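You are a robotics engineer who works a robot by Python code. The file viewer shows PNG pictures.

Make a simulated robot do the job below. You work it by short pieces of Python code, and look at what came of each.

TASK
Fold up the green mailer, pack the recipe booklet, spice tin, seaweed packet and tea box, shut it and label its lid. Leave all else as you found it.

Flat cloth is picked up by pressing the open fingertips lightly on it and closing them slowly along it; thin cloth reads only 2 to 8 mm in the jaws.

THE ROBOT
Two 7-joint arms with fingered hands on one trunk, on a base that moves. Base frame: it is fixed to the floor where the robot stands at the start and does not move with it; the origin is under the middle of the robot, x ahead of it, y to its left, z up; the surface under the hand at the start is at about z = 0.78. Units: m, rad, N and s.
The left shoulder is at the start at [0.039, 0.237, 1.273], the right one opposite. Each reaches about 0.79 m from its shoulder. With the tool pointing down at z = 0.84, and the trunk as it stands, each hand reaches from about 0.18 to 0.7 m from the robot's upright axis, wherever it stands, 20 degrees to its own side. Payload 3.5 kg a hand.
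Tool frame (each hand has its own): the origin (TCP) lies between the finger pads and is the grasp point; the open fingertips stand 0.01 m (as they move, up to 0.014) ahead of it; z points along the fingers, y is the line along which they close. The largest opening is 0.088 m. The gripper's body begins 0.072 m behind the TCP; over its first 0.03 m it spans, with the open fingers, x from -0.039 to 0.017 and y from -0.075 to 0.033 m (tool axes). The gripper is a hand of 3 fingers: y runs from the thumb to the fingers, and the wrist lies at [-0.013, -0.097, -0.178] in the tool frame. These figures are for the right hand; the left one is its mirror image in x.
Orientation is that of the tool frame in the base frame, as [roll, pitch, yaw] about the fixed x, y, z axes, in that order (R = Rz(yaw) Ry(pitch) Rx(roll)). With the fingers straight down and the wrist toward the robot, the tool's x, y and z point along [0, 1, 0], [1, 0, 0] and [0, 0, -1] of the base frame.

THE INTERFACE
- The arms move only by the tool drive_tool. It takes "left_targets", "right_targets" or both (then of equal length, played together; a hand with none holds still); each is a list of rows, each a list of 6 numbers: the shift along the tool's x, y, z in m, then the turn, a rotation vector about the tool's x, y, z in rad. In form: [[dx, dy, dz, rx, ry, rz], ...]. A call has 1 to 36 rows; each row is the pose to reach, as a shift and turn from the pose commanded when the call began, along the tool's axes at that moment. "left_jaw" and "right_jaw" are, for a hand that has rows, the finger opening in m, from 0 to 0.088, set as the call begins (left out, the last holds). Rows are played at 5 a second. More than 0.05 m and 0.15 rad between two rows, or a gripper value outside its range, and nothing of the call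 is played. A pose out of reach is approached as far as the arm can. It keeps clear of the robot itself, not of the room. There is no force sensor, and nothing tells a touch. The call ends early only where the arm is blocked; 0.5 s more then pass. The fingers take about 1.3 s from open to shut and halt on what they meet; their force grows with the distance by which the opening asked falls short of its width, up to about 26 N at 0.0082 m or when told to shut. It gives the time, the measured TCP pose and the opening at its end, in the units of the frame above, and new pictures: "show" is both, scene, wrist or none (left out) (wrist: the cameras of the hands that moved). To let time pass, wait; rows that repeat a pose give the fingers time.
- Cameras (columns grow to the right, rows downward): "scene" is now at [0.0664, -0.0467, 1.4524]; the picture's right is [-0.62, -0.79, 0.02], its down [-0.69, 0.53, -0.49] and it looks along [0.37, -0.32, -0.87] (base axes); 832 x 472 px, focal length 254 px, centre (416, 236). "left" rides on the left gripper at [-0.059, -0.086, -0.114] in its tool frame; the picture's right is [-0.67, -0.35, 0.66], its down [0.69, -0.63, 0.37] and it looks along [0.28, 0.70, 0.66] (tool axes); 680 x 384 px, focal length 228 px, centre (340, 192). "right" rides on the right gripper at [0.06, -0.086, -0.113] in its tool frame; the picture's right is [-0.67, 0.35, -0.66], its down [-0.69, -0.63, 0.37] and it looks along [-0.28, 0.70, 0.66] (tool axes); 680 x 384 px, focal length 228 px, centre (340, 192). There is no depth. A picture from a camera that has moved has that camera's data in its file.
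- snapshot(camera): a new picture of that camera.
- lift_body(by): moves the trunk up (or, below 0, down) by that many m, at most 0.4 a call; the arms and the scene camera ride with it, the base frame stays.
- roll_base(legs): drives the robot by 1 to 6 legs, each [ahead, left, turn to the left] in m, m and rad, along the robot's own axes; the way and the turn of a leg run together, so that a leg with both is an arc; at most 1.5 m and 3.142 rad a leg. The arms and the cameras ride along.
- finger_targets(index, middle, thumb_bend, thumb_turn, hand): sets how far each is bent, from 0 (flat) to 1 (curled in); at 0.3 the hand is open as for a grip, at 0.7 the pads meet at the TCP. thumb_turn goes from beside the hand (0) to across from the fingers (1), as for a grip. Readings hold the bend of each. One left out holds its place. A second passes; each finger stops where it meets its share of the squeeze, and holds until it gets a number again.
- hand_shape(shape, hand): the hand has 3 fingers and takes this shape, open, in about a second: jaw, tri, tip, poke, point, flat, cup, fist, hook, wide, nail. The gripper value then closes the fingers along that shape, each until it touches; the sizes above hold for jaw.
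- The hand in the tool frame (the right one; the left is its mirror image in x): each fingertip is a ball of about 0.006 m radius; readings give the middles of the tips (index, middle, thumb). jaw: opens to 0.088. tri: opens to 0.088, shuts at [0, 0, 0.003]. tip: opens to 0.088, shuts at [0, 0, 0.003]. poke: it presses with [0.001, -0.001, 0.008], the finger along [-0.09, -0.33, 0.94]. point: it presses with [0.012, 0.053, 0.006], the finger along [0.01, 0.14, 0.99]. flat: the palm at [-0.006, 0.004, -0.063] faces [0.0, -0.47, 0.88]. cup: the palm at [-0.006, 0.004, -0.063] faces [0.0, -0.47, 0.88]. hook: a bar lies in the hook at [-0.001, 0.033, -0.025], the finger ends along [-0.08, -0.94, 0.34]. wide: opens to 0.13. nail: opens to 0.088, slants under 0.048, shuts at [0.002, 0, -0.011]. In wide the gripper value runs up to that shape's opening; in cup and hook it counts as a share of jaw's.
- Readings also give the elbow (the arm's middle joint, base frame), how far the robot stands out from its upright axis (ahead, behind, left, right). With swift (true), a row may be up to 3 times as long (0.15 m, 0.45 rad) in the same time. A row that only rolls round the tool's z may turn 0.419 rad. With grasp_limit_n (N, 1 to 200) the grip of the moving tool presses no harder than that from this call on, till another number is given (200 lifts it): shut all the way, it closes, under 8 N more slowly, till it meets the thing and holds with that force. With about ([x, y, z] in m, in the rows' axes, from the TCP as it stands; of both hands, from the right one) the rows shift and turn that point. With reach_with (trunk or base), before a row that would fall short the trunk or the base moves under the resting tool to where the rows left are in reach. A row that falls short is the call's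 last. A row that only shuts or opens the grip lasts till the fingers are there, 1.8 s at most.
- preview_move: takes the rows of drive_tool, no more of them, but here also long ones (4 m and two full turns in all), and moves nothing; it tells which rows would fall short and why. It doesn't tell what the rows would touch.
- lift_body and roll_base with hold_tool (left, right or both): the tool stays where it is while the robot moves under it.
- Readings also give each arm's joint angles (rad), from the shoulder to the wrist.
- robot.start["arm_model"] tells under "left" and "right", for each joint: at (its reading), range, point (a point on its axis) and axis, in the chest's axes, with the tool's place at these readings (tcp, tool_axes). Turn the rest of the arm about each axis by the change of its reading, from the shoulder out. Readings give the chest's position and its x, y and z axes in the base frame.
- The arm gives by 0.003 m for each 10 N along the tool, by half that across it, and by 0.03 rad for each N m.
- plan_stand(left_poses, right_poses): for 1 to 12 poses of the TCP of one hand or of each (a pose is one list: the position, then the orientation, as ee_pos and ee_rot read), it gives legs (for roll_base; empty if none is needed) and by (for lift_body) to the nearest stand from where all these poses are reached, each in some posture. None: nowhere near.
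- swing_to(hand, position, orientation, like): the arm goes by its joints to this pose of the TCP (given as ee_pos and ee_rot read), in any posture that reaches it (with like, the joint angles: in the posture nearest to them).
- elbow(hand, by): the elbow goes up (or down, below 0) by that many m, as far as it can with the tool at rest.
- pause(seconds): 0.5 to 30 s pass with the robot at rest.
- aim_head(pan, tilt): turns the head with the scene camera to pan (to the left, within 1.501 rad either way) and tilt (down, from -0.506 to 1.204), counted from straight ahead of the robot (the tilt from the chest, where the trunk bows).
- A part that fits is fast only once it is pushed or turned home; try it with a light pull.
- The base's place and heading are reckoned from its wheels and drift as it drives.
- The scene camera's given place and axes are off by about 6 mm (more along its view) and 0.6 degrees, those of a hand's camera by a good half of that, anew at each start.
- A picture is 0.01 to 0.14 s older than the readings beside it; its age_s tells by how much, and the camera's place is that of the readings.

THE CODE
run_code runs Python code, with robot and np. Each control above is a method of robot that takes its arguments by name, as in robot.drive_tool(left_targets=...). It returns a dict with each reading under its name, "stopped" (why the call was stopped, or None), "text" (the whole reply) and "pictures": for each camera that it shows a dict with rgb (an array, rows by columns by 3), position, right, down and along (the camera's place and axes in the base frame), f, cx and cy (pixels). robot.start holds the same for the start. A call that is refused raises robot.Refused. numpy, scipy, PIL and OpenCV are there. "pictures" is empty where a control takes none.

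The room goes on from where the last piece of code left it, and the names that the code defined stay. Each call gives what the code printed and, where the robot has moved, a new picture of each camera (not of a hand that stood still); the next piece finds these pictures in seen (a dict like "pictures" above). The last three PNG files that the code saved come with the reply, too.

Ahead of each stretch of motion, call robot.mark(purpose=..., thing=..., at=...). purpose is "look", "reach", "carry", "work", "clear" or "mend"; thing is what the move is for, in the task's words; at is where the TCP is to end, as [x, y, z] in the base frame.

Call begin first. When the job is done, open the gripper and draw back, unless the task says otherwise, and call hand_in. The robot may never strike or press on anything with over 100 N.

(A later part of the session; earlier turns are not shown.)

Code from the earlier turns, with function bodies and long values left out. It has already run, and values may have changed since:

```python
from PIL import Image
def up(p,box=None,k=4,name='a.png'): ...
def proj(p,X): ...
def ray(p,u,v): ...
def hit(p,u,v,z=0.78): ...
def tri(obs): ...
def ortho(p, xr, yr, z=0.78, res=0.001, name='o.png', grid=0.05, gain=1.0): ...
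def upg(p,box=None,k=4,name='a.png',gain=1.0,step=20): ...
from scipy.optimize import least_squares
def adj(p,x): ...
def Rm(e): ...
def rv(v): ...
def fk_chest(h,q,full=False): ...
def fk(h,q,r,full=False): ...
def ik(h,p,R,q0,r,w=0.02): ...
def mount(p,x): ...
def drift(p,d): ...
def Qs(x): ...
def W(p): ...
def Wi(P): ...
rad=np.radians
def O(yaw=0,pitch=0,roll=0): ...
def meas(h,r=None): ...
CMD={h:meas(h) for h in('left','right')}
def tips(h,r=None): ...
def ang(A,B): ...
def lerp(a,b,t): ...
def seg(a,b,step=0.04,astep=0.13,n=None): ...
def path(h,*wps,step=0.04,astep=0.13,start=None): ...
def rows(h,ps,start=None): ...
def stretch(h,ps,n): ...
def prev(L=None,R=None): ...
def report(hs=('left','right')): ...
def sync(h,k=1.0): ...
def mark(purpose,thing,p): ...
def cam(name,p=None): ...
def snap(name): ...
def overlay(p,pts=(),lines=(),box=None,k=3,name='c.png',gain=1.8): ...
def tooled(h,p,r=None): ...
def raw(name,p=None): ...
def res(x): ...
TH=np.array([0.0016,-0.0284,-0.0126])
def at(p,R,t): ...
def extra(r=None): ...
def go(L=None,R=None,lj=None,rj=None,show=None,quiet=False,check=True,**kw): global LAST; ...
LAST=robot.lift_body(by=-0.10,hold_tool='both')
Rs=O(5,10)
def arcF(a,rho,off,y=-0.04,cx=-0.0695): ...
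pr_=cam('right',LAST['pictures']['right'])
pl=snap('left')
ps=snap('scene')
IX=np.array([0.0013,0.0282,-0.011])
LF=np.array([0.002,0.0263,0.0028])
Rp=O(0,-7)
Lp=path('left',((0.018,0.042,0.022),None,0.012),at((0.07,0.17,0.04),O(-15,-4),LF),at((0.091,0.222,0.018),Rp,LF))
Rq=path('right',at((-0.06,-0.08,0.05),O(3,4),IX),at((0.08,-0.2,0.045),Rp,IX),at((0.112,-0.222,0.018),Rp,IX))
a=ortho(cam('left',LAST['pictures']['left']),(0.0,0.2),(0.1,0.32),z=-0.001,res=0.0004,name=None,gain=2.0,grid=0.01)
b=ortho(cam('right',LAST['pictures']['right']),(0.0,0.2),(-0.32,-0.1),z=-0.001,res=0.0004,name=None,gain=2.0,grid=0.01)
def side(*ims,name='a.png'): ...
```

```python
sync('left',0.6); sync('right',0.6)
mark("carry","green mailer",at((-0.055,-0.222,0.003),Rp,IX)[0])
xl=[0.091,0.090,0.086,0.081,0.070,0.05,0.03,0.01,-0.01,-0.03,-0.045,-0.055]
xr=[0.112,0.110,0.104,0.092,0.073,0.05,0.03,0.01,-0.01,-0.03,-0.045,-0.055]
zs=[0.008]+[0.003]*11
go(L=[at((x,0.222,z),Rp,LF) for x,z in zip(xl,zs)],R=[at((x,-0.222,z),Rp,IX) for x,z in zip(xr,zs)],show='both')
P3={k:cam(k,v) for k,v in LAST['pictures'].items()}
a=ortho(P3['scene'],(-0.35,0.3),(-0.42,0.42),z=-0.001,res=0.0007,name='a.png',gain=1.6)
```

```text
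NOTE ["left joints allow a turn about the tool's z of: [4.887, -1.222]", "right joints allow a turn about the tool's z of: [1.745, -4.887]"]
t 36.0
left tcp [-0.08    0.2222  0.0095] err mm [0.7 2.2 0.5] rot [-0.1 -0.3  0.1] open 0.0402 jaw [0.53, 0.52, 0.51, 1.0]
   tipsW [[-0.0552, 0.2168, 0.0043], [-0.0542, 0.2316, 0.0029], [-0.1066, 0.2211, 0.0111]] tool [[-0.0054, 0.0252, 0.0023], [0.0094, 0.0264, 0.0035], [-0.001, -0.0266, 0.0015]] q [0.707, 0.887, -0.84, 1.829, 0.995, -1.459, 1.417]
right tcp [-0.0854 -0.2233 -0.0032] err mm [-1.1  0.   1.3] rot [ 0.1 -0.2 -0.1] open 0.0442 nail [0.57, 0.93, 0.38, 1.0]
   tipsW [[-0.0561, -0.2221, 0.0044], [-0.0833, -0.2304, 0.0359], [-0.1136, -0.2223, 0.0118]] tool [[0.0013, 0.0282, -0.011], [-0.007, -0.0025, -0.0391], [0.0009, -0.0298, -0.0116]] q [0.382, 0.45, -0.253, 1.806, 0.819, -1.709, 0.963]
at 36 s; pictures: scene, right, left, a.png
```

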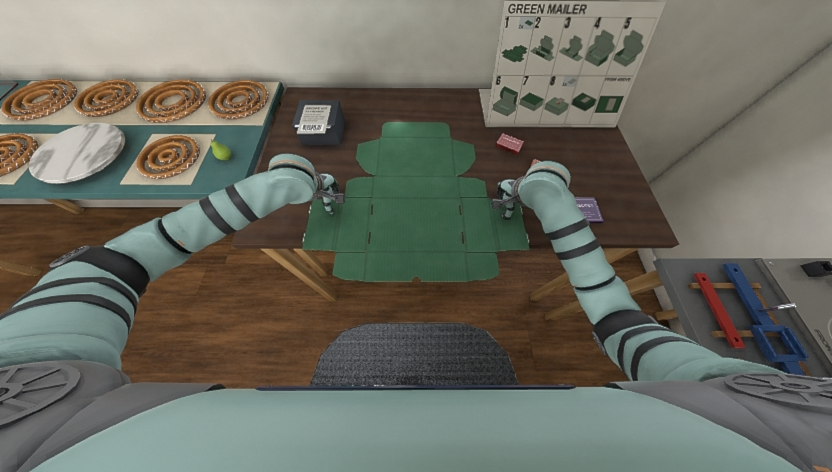

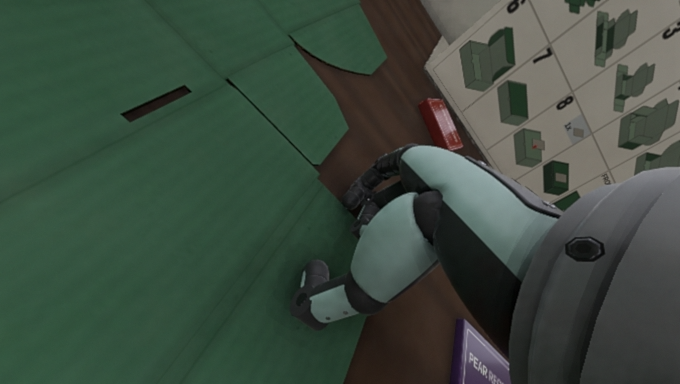

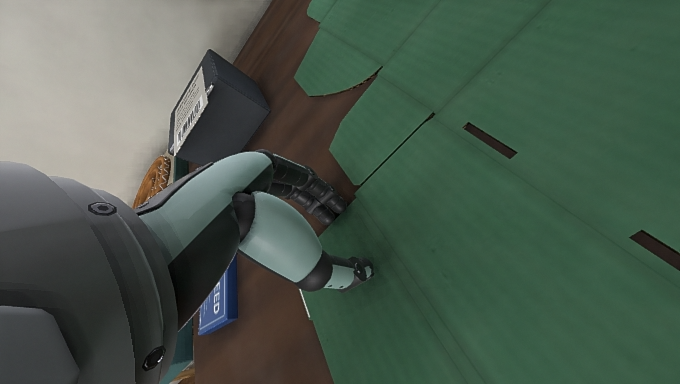

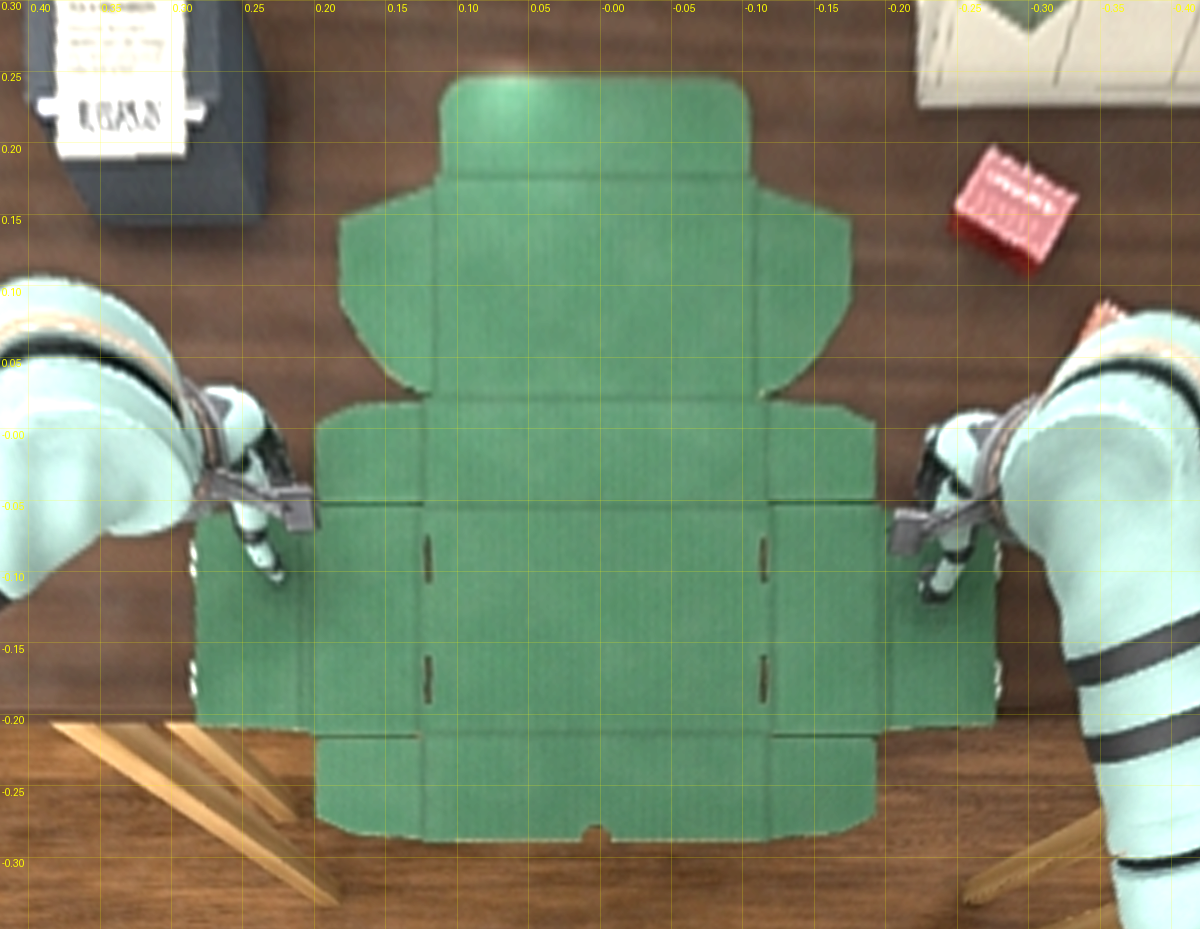

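```python
TH=np.array([0.001,-0.0288,-0.012])
mark("carry","green mailer",at((-0.063,-0.222,0.003),Rp,IX)[0])
go(L=[at((-0.063,0.222,0.003),Rp,LF)],R=[at((-0.063,-0.222,0.003),Rp,IX)],quiet=True)
Rs=O(20,30)
mark("reach","green mailer",at((-0.286,-0.055,-0.015),Rs,TH)[0])
Lp=path('left',at((-0.056,0.222,0.025),Rp,LF),((-0.11,0.09,0.04),O(-60)),((-0.112,0.06,0.025),O(-70)))
Rq=path('right',at((-0.056,-0.222,0.025),Rp,IX),at((-0.29,-0.09,0.04),O(16,24),TH),at((-0.315,-0.06,0.015),Rs,TH))
n=max(len(Lp),len(Rq)); Lp=stretch('left',Lp,n); Rq=stretch('right',Rq,n)
Lp+=[(np.array([-0.112,0.06,z]),O(-70)) for z in(0.016,0.010,0.006)]
Rq+=[at(p,Rs,TH) for p in((-0.318,-0.055,-0.008),(-0.308,-0.055,-0.015),(-0.286,-0.055,-0.015))]
go(L=Lp,R=Rq,show='both')
```

```text
NOTE ["left joints allow a turn about the tool's z of: [4.887, -1.047]", "right joints allow a turn about the tool's z of: [1.571, -4.887]"]
NOTE ["left joints allow a turn about the tool's z of: [4.014, -2.269]", "right joints allow a turn about the tool's z of: [0.349, -2.793]"]
t 40.4
left tcp [-0.1116  0.0596  0.0084] err mm [ 0.4 -0.4  2.4] rot [-0.1 -0.1 -0.2] open 0.0403 jaw [0.53, 0.53, 0.5, 1.0]
   tipsW [[-0.1072, 0.0346, 0.0055], [-0.0952, 0.0384, 0.0053], [-0.1204, 0.085, 0.006]] tool [[-0.0044, 0.025, 0.0029], [0.0082, 0.0255, 0.0031], [0.0003, -0.0269, 0.0024]] q [0.894, 0.7, -1.019, 1.662, 1.44, -1.021, 0.014]
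right tcp [-0.2588 -0.0456 -0.0088] err mm [-2.2 -0.3  2.2] rot [ 0.2 -0.   0.1] open 0.0441 nail [0.57, 0.93, 0.38, 1.0]
   tipsW [[-0.2415, -0.038, 0.0149], [-0.2768, -0.0598, 0.0237], [-0.2888, -0.0556, -0.0137]] tool [[0.0013, 0.0282, -0.011], [-0.007, -0.0025, -0.0391], [0.0009, -0.0298, -0.0116]] q [-0.171, 0.428, -0.845, 2.175, -0.513, -0.824, 1.093]
at 40 s; pictures: scene, right, left
```

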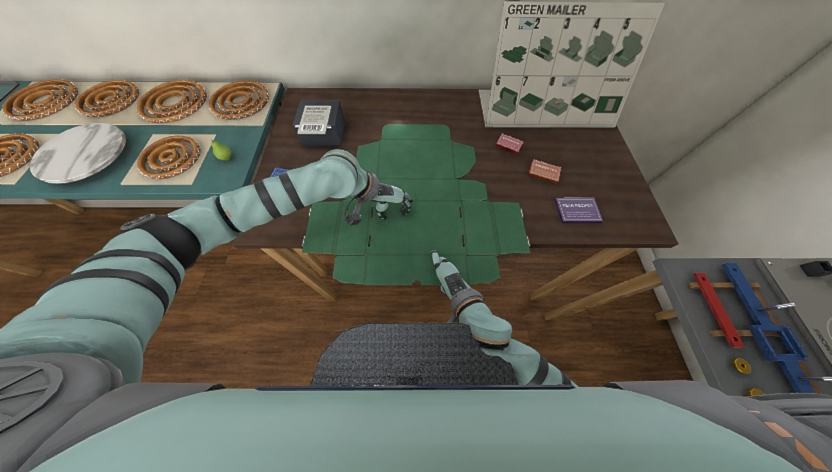

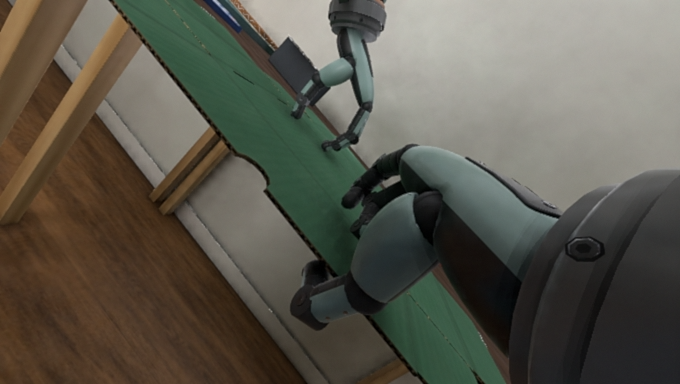

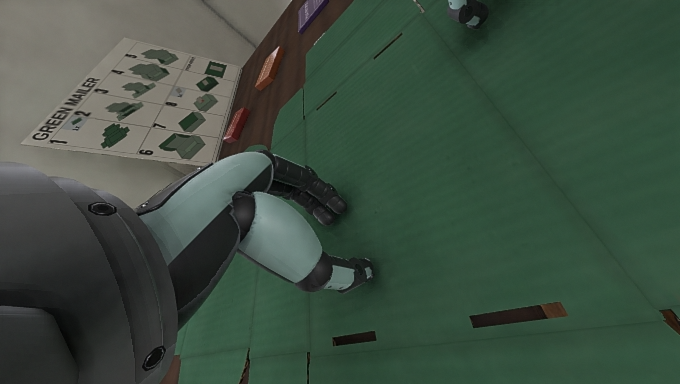

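```python
sync('right',0.6)
def arcF(a,rho=0.060,off=0.008,y=-0.055,cx=-0.222):
    a=rad(a); return np.array([cx-rho*np.cos(a)-off*np.sin(a),y,-0.001+rho*np.sin(a)-off*np.cos(a)])
mark("work","green mailer",at(arcF(120),O(20,20),TH)[0])
Rq=[at(arcF(a,0.063-0.003*min(a/30,1)),O(20,30-10*a/120),TH) for a in range(0,121,12)]
go(L=[(CMD['left'][0]-[0,0,0.001],CMD['left'][1])]*len(Rq),R=Rq,show='both')
```

```text
NOTE ["left joints allow a turn about the tool's z of: [4.014, -2.094]", "right joints allow a turn about the tool's z of: [0.698, -6.283]"]
t 43.1
left tcp [-0.1102  0.0582  0.0093] err mm [ 1.8 -1.8  4.3] rot [ 0.  -0.2 -0.2] open 0.0397 jaw [0.52, 0.52, 0.52, 1.0]
   tipsW [[-0.1071, 0.0315, 0.0061], [-0.0932, 0.0373, 0.0065], [-0.1181, 0.0823, 0.0079]] tool [[-0.0061, 0.0262, 0.0032], [0.0089, 0.0255, 0.0028], [0.0007, -0.0253, 0.0014]] q [0.899, 0.7, -1.021, 1.662, 1.44, -1.025, 0.017]
right tcp [-0.1702 -0.0463  0.0543] err mm [-0.9 -1.   0.8] rot [-0.2 -0.   0.4] open 0.0439 nail [0.57, 0.93, 0.38, 1.0]
   tipsW [[-0.1494, -0.0375, 0.0729], [-0.1825, -0.0582, 0.0902], [-0.1984, -0.0559, 0.0563]] tool [[0.001, 0.0275, -0.0098], [-0.007, -0.0025, -0.0391], [0.0008, -0.0273, -0.0121]] q [0.178, 0.323, -0.66, 2.222, 0.225, -1.365, 0.892]
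at 43 s; pictures: scene, right
```

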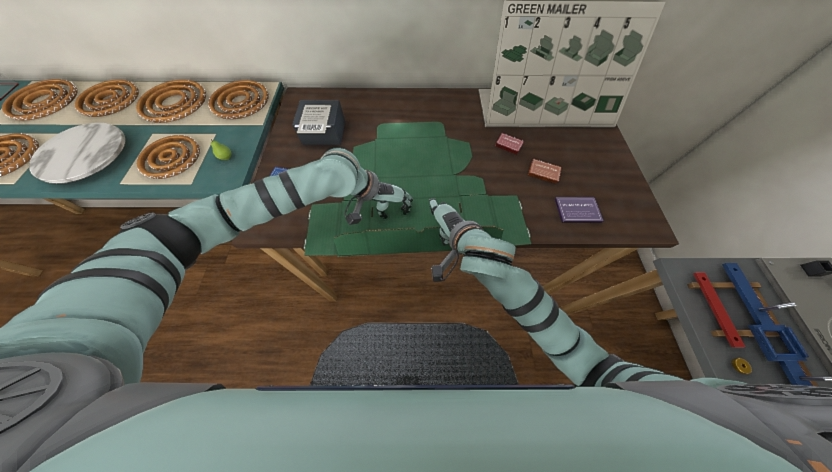

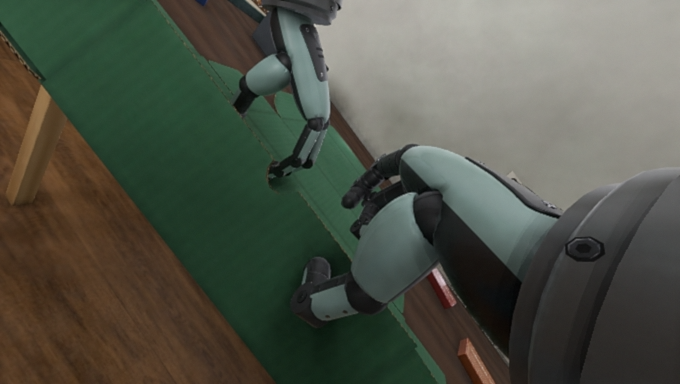

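```python
A_,B_,H_=0.0807,0.1215,0.074
ST=dict(x=-0.137,y=0.003,z=-0.001,yaw=2.5,tilt=0,roll=0,front=115,back=0,lid=0,tuck=0,dL=0,dR=0,eFL=0,eFR=0,eBL=0,eBR=0,sL=0,sR=0,iL=0,iR=0)
def hinge(T,p,axis,deg):
    R=rv(np.array(axis,float)*rad(deg)); p=np.array(p,float)
    return (T[0]@R, T[0]@(p-R@p)+T[1])
def frames(st):
    T0=(rv([0,0,rad(st['yaw'])])@rv([0,rad(st['tilt']),0])@rv([rad(st['roll']),0,0]),np.array([st['x'],st['y'],st['z']]))
    F={'base':T0}
    F['front']=hinge(T0,(-A_,0,0),(0,1,0),st['front']); F['back']=hinge(T0,(A_,0,0),(0,-1,0),st['back'])
    F['lid']=hinge(F['back'],(A_+H_,0,0),(0,-1,0),st['lid']); F['tuck']=hinge(F['lid'],(0.308,0,0),(0,-1,0),st['tuck'])
    for n,g in(('L',1),('R',-1)):
        F['d'+n]=hinge(F['lid'],(0,g*0.1125,0),(g,0,0),st['d'+n])
        F['eF'+n]=hinge(F['front'],(0,g*0.120,0),(g,0,0),st['eF'+n]); F['eB'+n]=hinge(F['back'],(0,g*0.120,0),(g,0,0),st['eB'+n])
        F['s'+n]=hinge(T0,(0,g*0.1225,0),(g,0,0),st['s'+n]); F['t'+n]=hinge(F['s'+n],(0,g*0.198,0),(g,0,0),st['i'+n]/2); F['i'+n]=hinge(F['t'+n],(0,g*0.205,0),(g,0,0),st['i'+n]/2)
    return F
POLY={'base':[(A_,B_),(A_,-B_),(-A_,-B_),(-A_,B_)],'front':[(-A_,B_),(-.1547,B_),(-.1547,-B_),(-A_,-B_)],'back':[(A_,B_),(.1547,B_),(.1547,-B_),(A_,-B_)],
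 'lid':[(.1547,.1125),(.308,.1125),(.308,-.1125),(.1547,-.1125)],'tuck':[(.308,.108),(.362,.106),(.377,.09),(.377,-.09),(.362,-.106),(.308,-.108)]}
for n,g in(('L',1),('R',-1)):
    POLY['d'+n]=[(x,g*y) for x,y in((.156,.1125),(.163,.133),(.185,.158),(.222,.178),(.278,.178),(.303,.1125))]
    POLY['eB'+n]=[(x,g*y) for x,y in((.083,.12),(.083,.196),(.136,.196),(.149,.172),(.152,.12))]
    POLY['eF'+n]=[(-x,y) for x,y in POLY['eB'+n]]
    POLY['s'+n]=[(x,g*y) for x,y in((A_,.1225),(A_,.198),(-A_,.198),(-A_,.1225))]
    POLY['i'+n]=[(x,g*y) for x,y in((.077,.205),(.073,.279),(-.073,.279),(-.077,.205))]
def pt(st,panel,x,y,z=0,F=None):
    T=(F or frames(st))[panel]; return T[0]@np.array([x,y,z],float)+T[1]
def wires(st):
    F=frames(st); out=[[pt(st,k,*p,F=F) for p in v+v[:1]] for k,v in POLY.items()]
    for gx in(1,-1):
        for gy in(1,-1): out.append([pt(st,'base',gx*x,gy*0.117,F=F) for x in(0.026,0.058)])
    return out
def fit(st,free,obs,prior=None):
    "obs: (camera, (u,v), panel, x, y)"
    def f(x):
        s_=dict(st); s_.update(zip(free,x)); F=frames(s_)
        r=np.concatenate([proj(c,pt(s_,pn,px,py,F=F))-uv for c,uv,pn,px,py in obs])
        return np.r_[r,[(x[i]-st[k])*(1 if k in'xyz' else 0.01) for i,k in enumerate(free)]]
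    so=least_squares(f,[st[k] for k in free],x_scale=[0.001 if k in'xyz' else 1 for k in free]); st=dict(st); st.update({k:round(float(v),4) for k,v in zip(free,so.x)})
    print({k:st[k] for k in free},'res',np.round(so.fun[:2*len(obs)],1)); return st
C={k:snap(k) for k in('scene','left','right')}
overlay(C['scene'],[],wires(ST),(290,110,550,270),5,'a.png',1.6)
overlay(C['left'],[],wires(ST),None,2,'b.png',2)
overlay(C['right'],[],wires(ST),None,2,'c.png',2)
```

```text
at 43 s; pictures: a.png, b.png, c.png
```

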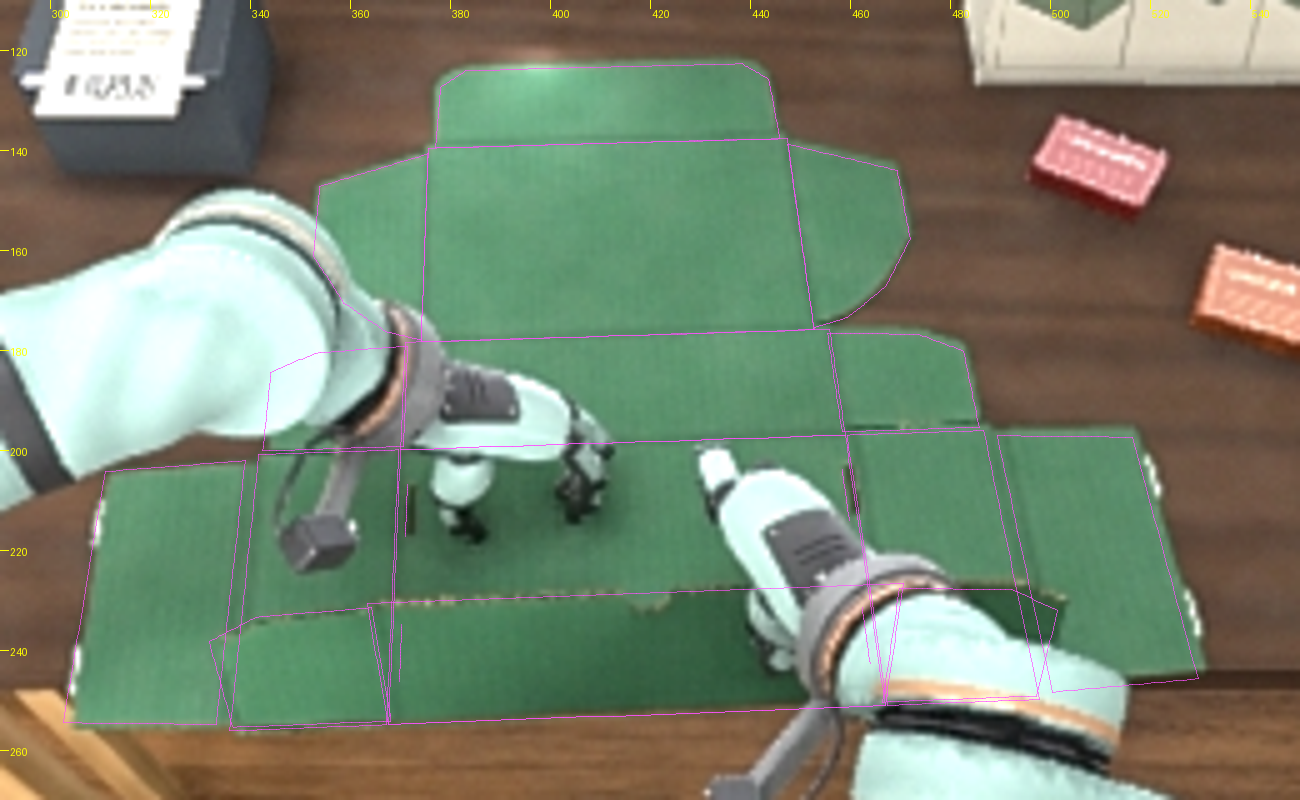

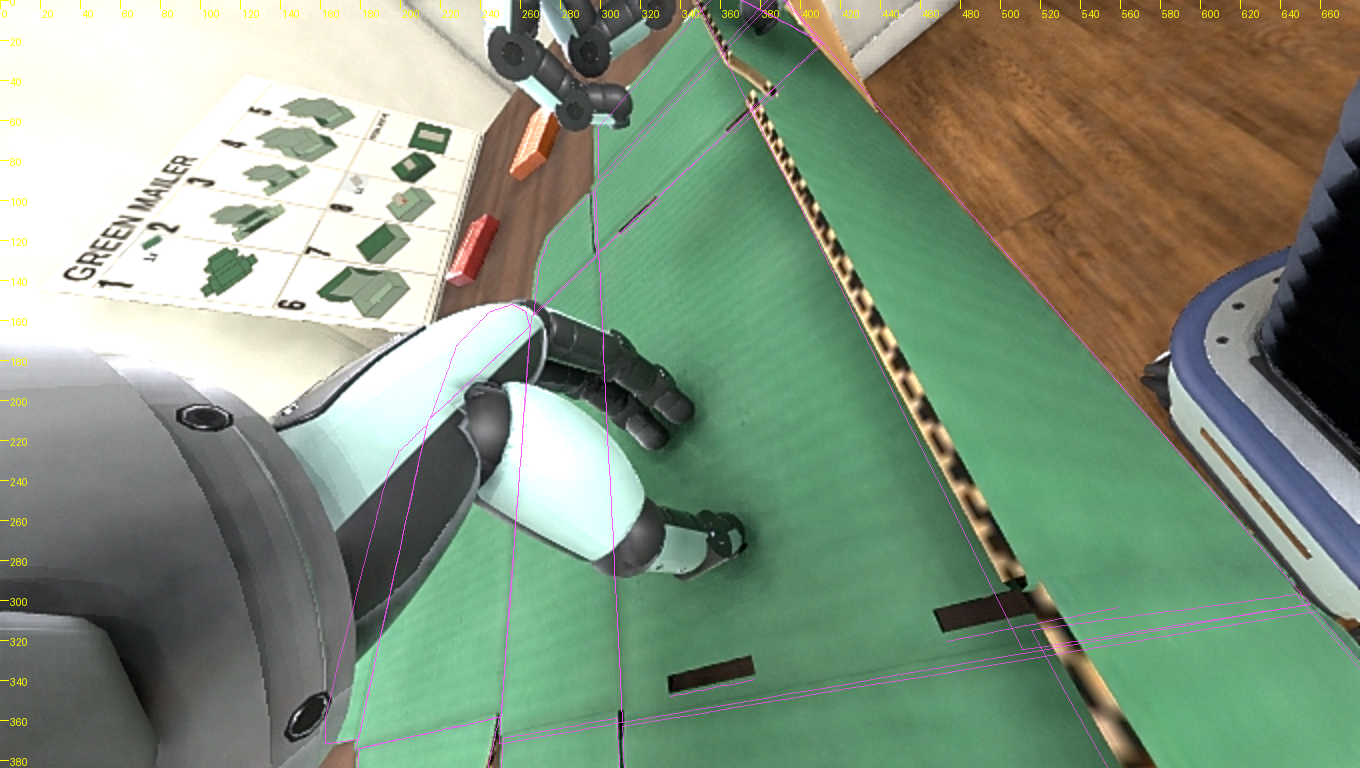

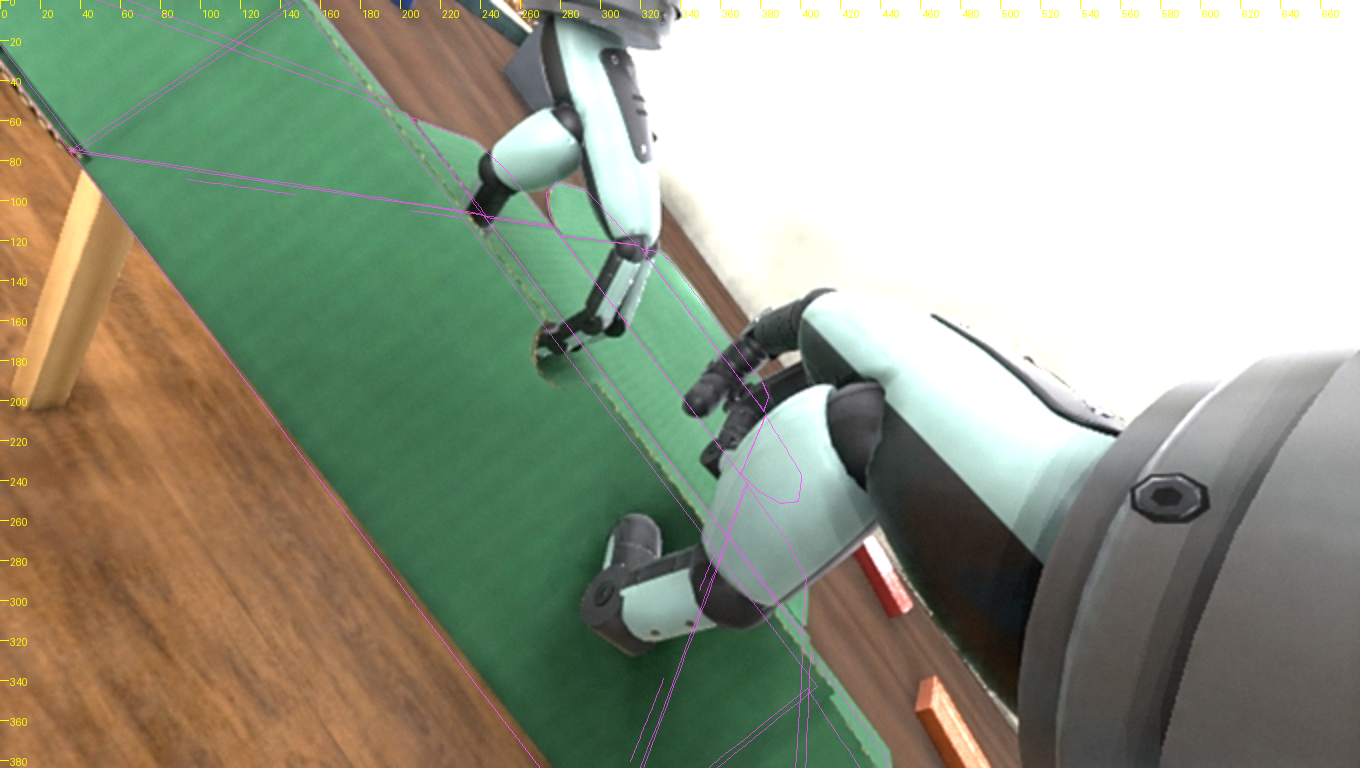

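```python
mark("clear","green mailer",at(arcF(66),O(20,22),TH)[0])
go(R=[at(arcF(a),O(20,22),TH) for a in (104,86,66)],show='both')
C={k:snap(k) for k in('scene','left','right')}
ST.update(y=0.002,yaw=2.8,front=85)
overlay(C['scene'],[],wires(ST),(290,110,550,290),5,'a.png',1.6)
overlay(C['left'],[],wires(ST),None,2,'b.png',2)
```

```text
NOTE ["right joints allow a turn about the tool's z of: [0.524, -6.283]"]
t 44.3
right tcp [-0.224  -0.0448  0.051 ] err mm [0.1 0.4 0.8] rot [ 0.  -0.  -0.1] open 0.0441 nail [0.57, 0.93, 0.38, 1.0]
   tipsW [[-0.204, -0.0363, 0.0717], [-0.2376, -0.0572, 0.0863], [-0.2528, -0.0558, 0.0513]] tool [[0.0012, 0.0279, -0.011], [-0.007, -0.0025, -0.0391], [-0.0005, -0.0285, -0.0119]] q [0.01, 0.347, -0.752, 2.34, 0.038, -1.304, 0.909]
at 44 s; pictures: scene, right, a.png, b.png
```

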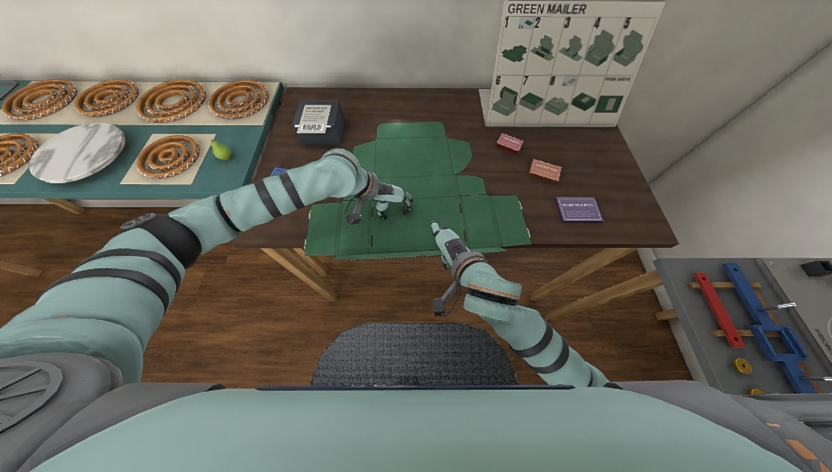

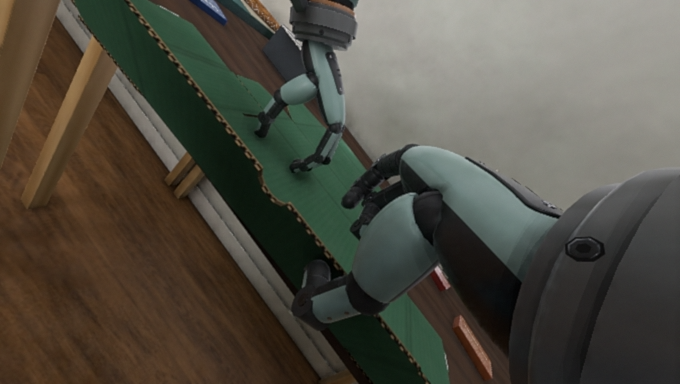

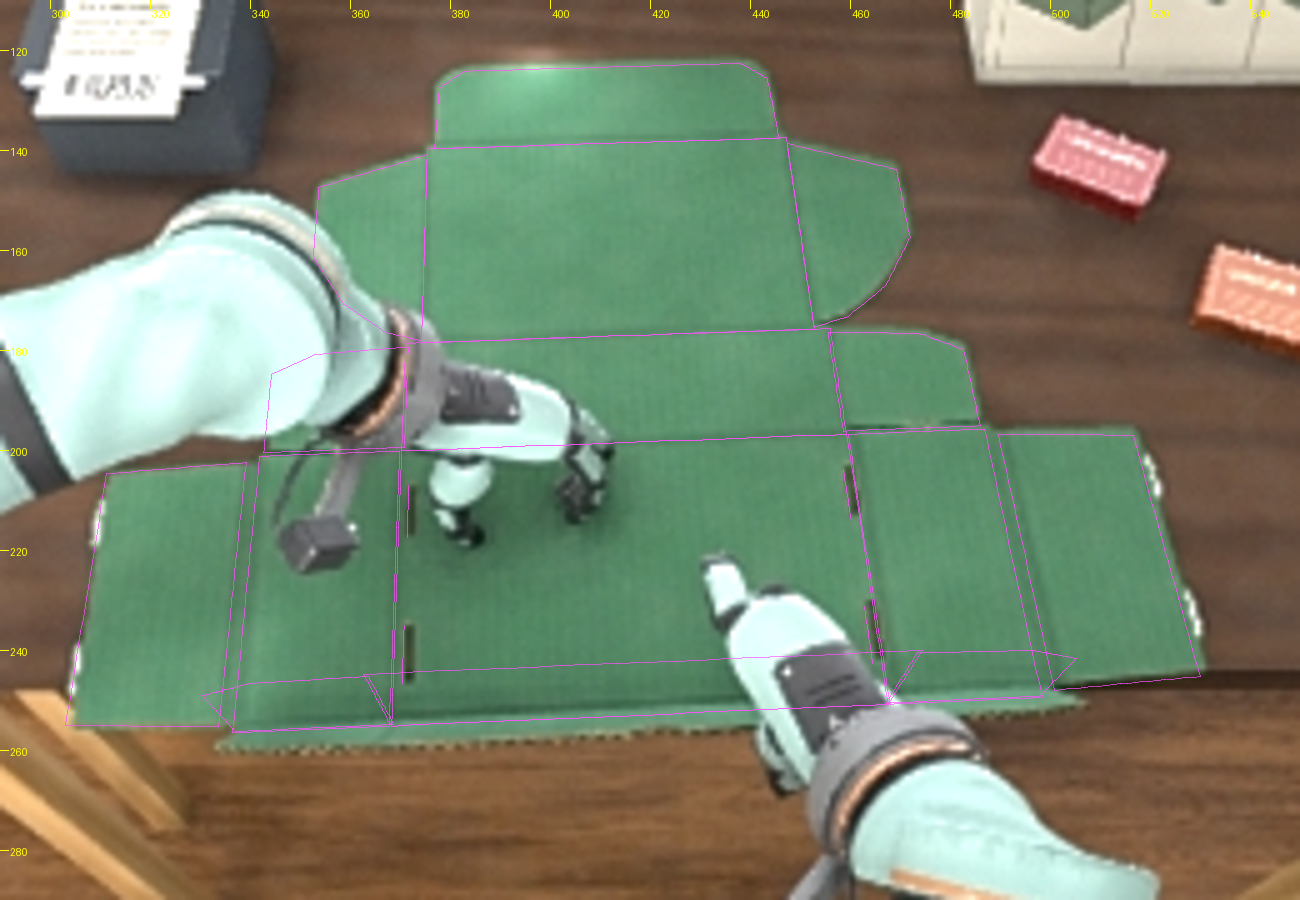

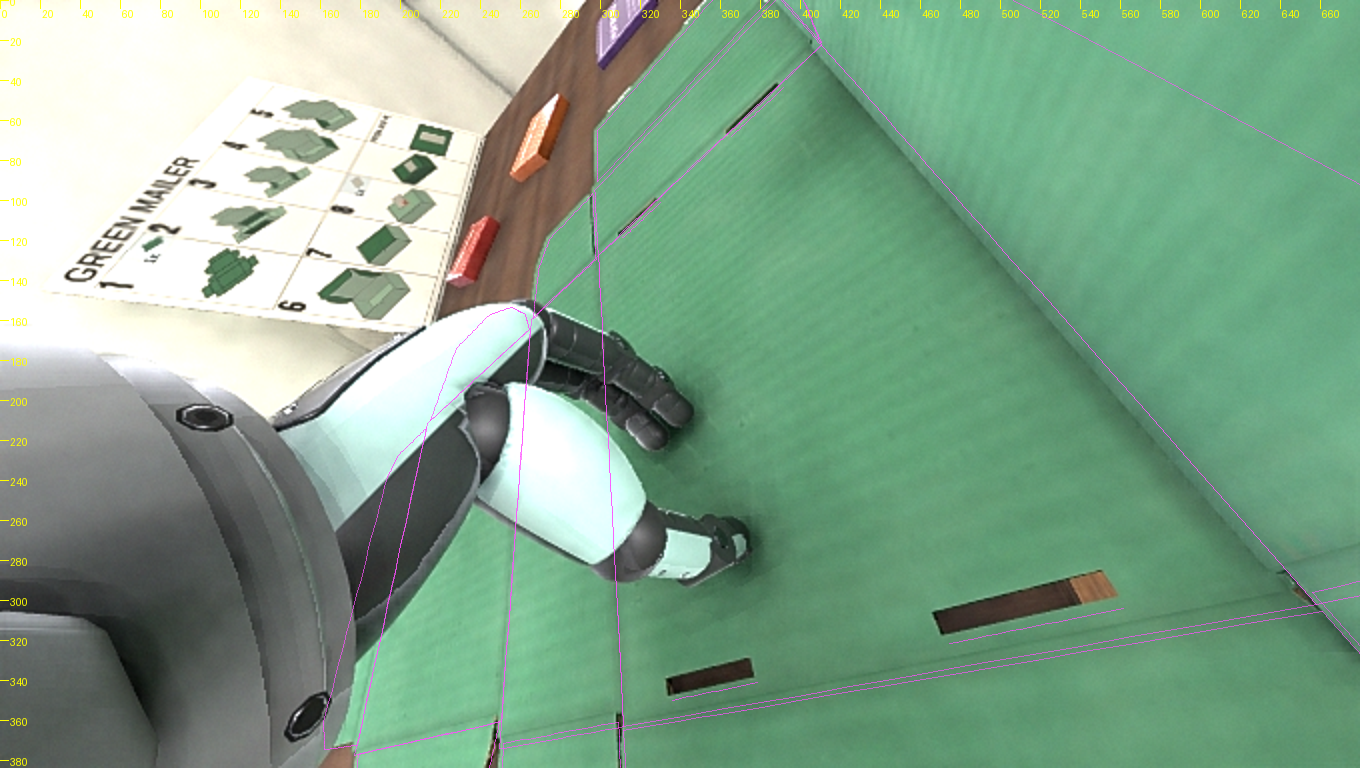

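```python
s2=fit(ST,['front'],[(C['right'],(257,163),'front',-.1547,0.012),(C['right'],(293,207),'front',-.1547,-0.012)])
t=tips('right')[2]; T=frames(s2)['front']; print(T[0].T@(t-T[1]))
overlay(C['right'],[t],wires(s2),(100,0,460,384),3,'a.png',2.5)
```

```text
{'front': 62.4743} res [-0.1 -2.2 -7.1 -9.3]
[-0.1446 -0.0521 -0.0094]
at 44 s; pictures: a.png
```

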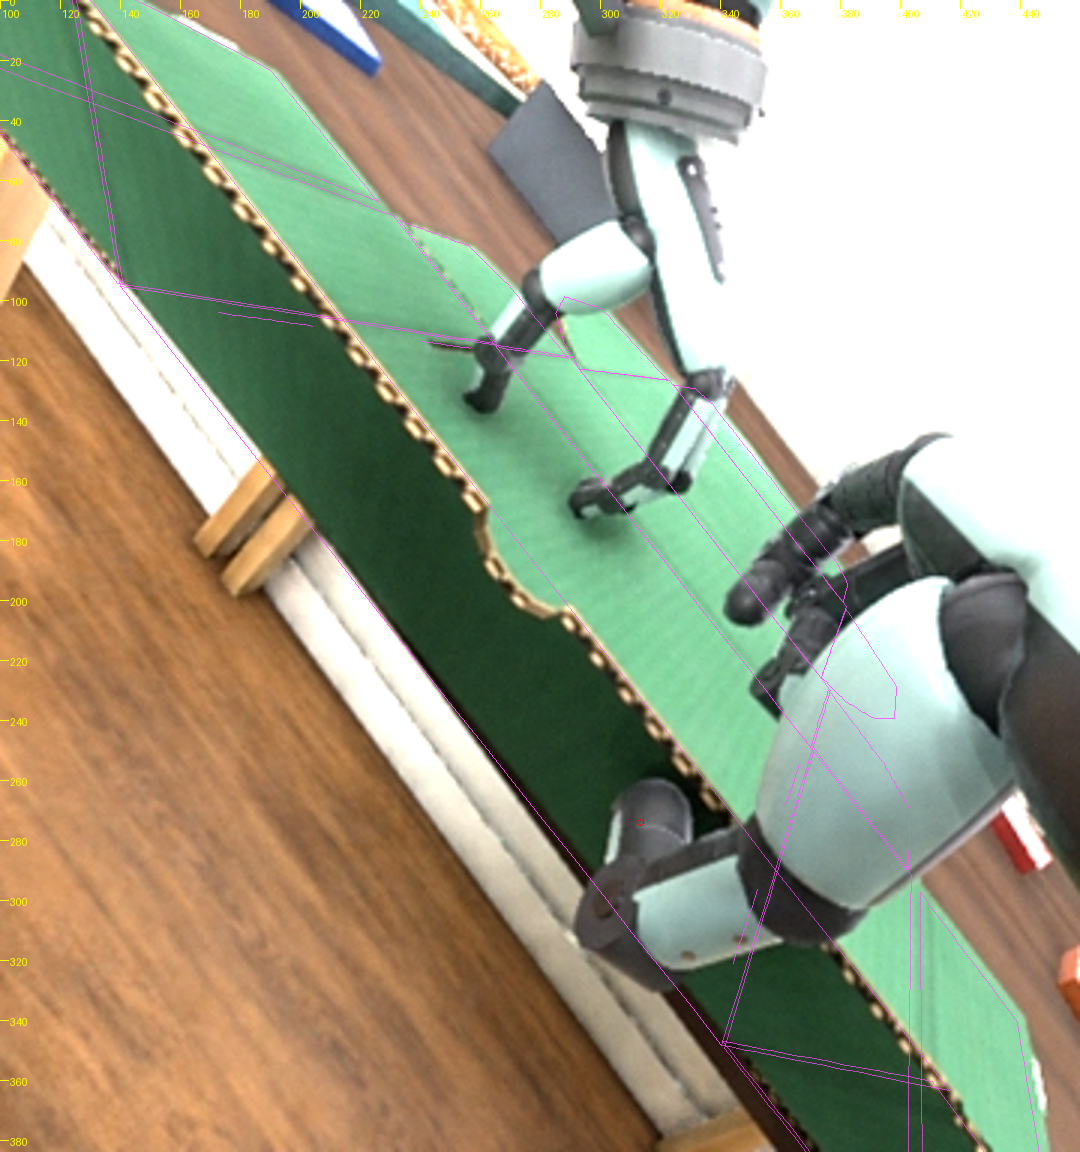

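```python
mark("clear","green mailer",at(arcF(46),O(20,24),TH)[0])
go(R=[at(arcF(a),O(20,24),TH) for a in (56,46)],show='both')
C={k:snap(k) for k in('scene','right')}
ST['front']=62.5
overlay(C['right'],[tips('right')[2]],wires(ST),(100,0,460,384),3,'a.png',2.5)
```

```text
NOTE ["right joints allow a turn about the tool's z of: [0.524, -5.236]"]
t 45.9
right tcp [-0.2387 -0.0461  0.0375] err mm [ 1.1 -0.8  0.1] rot [-0.1 -0.  -0. ] open 0.0441 nail [0.57, 0.93, 0.38, 1.0]
   tipsW [[-0.2183, -0.0379, 0.058], [-0.2534, -0.0589, 0.0722], [-0.2678, -0.0563, 0.0376]] tool [[0.0007, 0.0284, -0.0098], [-0.007, -0.0025, -0.0391], [0.0004, -0.0281, -0.0126]] q [-0.044, 0.394, -0.803, 2.327, -0.101, -1.187, 0.955]
at 46 s; pictures: scene, right, a.png
```

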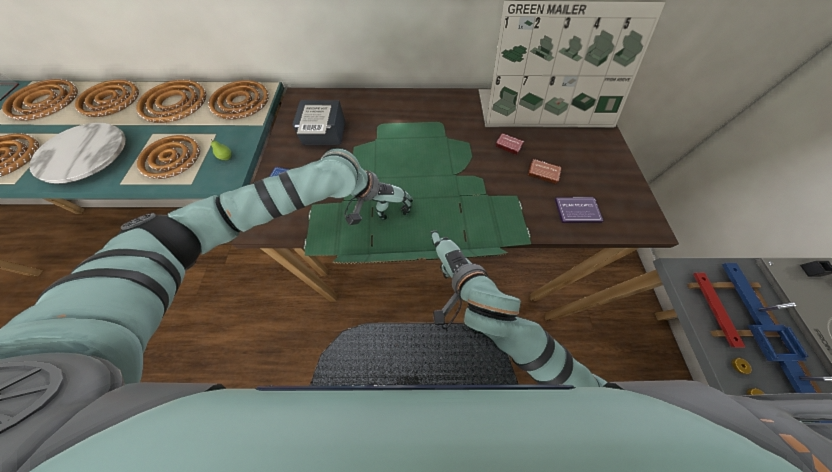

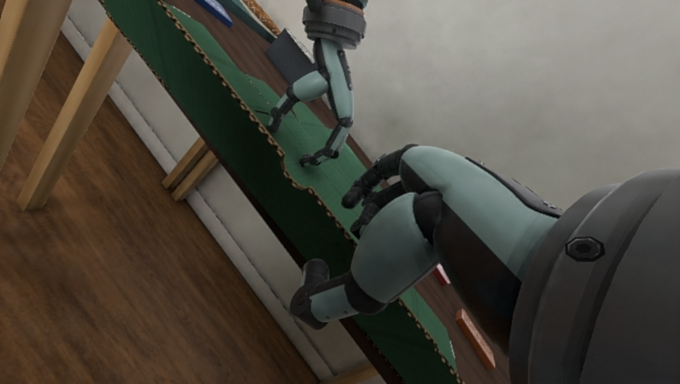

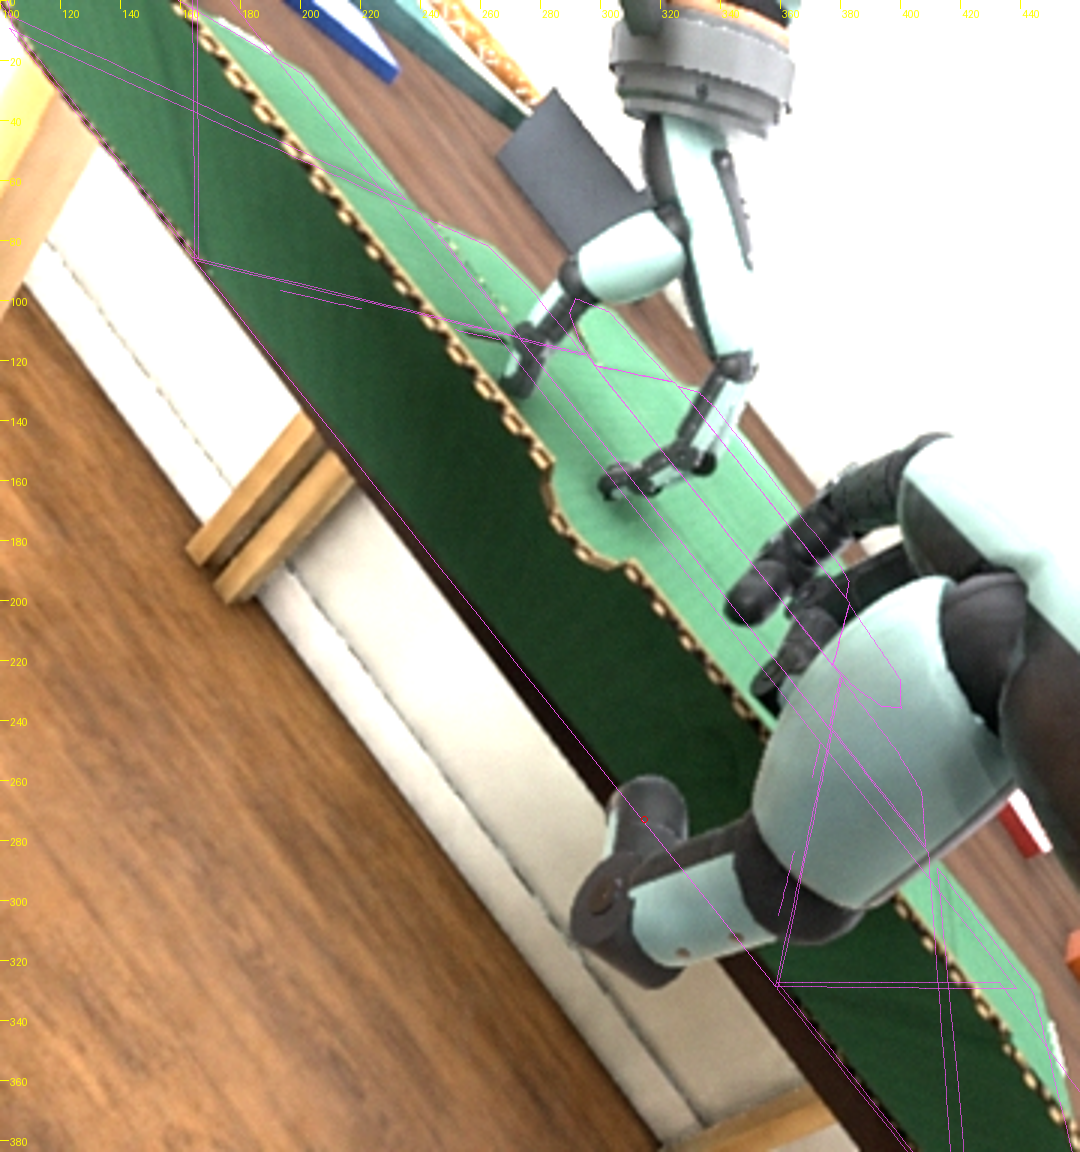

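```python
ST=fit(ST,['front','y'],[(C['right'],(284,153),'front',-.1547,0.012),(C['right'],(312,187),'front',-.1547,-0.012)])
t=tips('right')[2]; T=frames(ST)['front']; print(T[0].T@(t-T[1]))
ST['y']=0.002
```

```text
{'front': 56.8549, 'y': -0.0023} res [-0.1 -0.8  0.2  0.7]
[-0.1418 -0.0475 -0.0229]
at 46 s; pictures: none, as the robot has not moved
```

```python
def fp(a,rho=0.060,off=0.0085,y=-0.026):
    s_=dict(ST,front=a); return pt(s_,'front',-A_-rho,y,-off)
mark("work","green mailer",at(fp(149),O(3,8),TH)[0])
al=[56,70,84,98,112,124,135,143,149]
Rq=[at(fp(a,y=-0.026-0.022*max(0,1-i/2)),O(20-17*min(1,(i+1)/4),24-16*(i+1)/9),TH) for i,a in enumerate(al)]
go(R=Rq,show='both')
C={k:snap(k) for k in('scene','left')}
overlay(C['left'],[],wires(dict(ST,front=148)),(200,0,680,384),2.5,'a.png',2)
mark("clear","green mailer",at(fp(70),O(3,20),TH)[0])
go(R=[at(fp(a),O(3,8+12*(i+1)/4),TH) for i,a in enumerate((130,110,90,70))],show='both')
C2={k:snap(k) for k in('scene','left','right')}
overlay(C2['right'],[],wires(dict(ST,front=85)),(100,0,460,384),3,'b.png',2.5)
overlay(C2['scene'],[],wires(dict(ST,front=85)),(290,110,550,290),5,'c.png',1.6)
```

```text
NOTE ["right joints allow a turn about the tool's z of: [0.349, -4.189]"]
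t 48.1
right tcp [-0.1387 -0.0248  0.0337] err mm [0.4 0.3 4.4] rot [ 0.2  0.2 -0.2] open 0.044 nail [0.57, 0.93, 0.38, 1.0]
   tipsW [[-0.1123, -0.0229, 0.0484], [-0.1461, -0.0323, 0.0721], [-0.1683, -0.0259, 0.0422]] tool [[0.0006, 0.0282, -0.011], [-0.007, -0.0025, -0.0391], [0.0004, -0.0282, -0.0124]] q [0.394, 0.159, -0.696, 1.972, 0.316, -1.808, 1.33]
NOTE ["right joints allow a turn about the tool's z of: [0.698, -6.283]"]
t 49.4
right tcp [-0.2124 -0.0285  0.0518] err mm [1.3 0.2 0.8] rot [ 0. -0. -0.] open 0.0444 nail [0.57, 0.93, 0.38, 1.0]
   tipsW [[-0.1897, -0.0267, 0.0718], [-0.2277, -0.0363, 0.0877], [-0.2433, -0.0297, 0.0524]] tool [[0.0006, 0.0282, -0.011], [-0.007, -0.0025, -0.0391], [0.0004, -0.0289, -0.0112]] q [0.234, 0.291, -0.963, 2.232, -0.024, -1.792, 1.497]
at 49 s; pictures: scene, right, a.png, b.png, c.png
```

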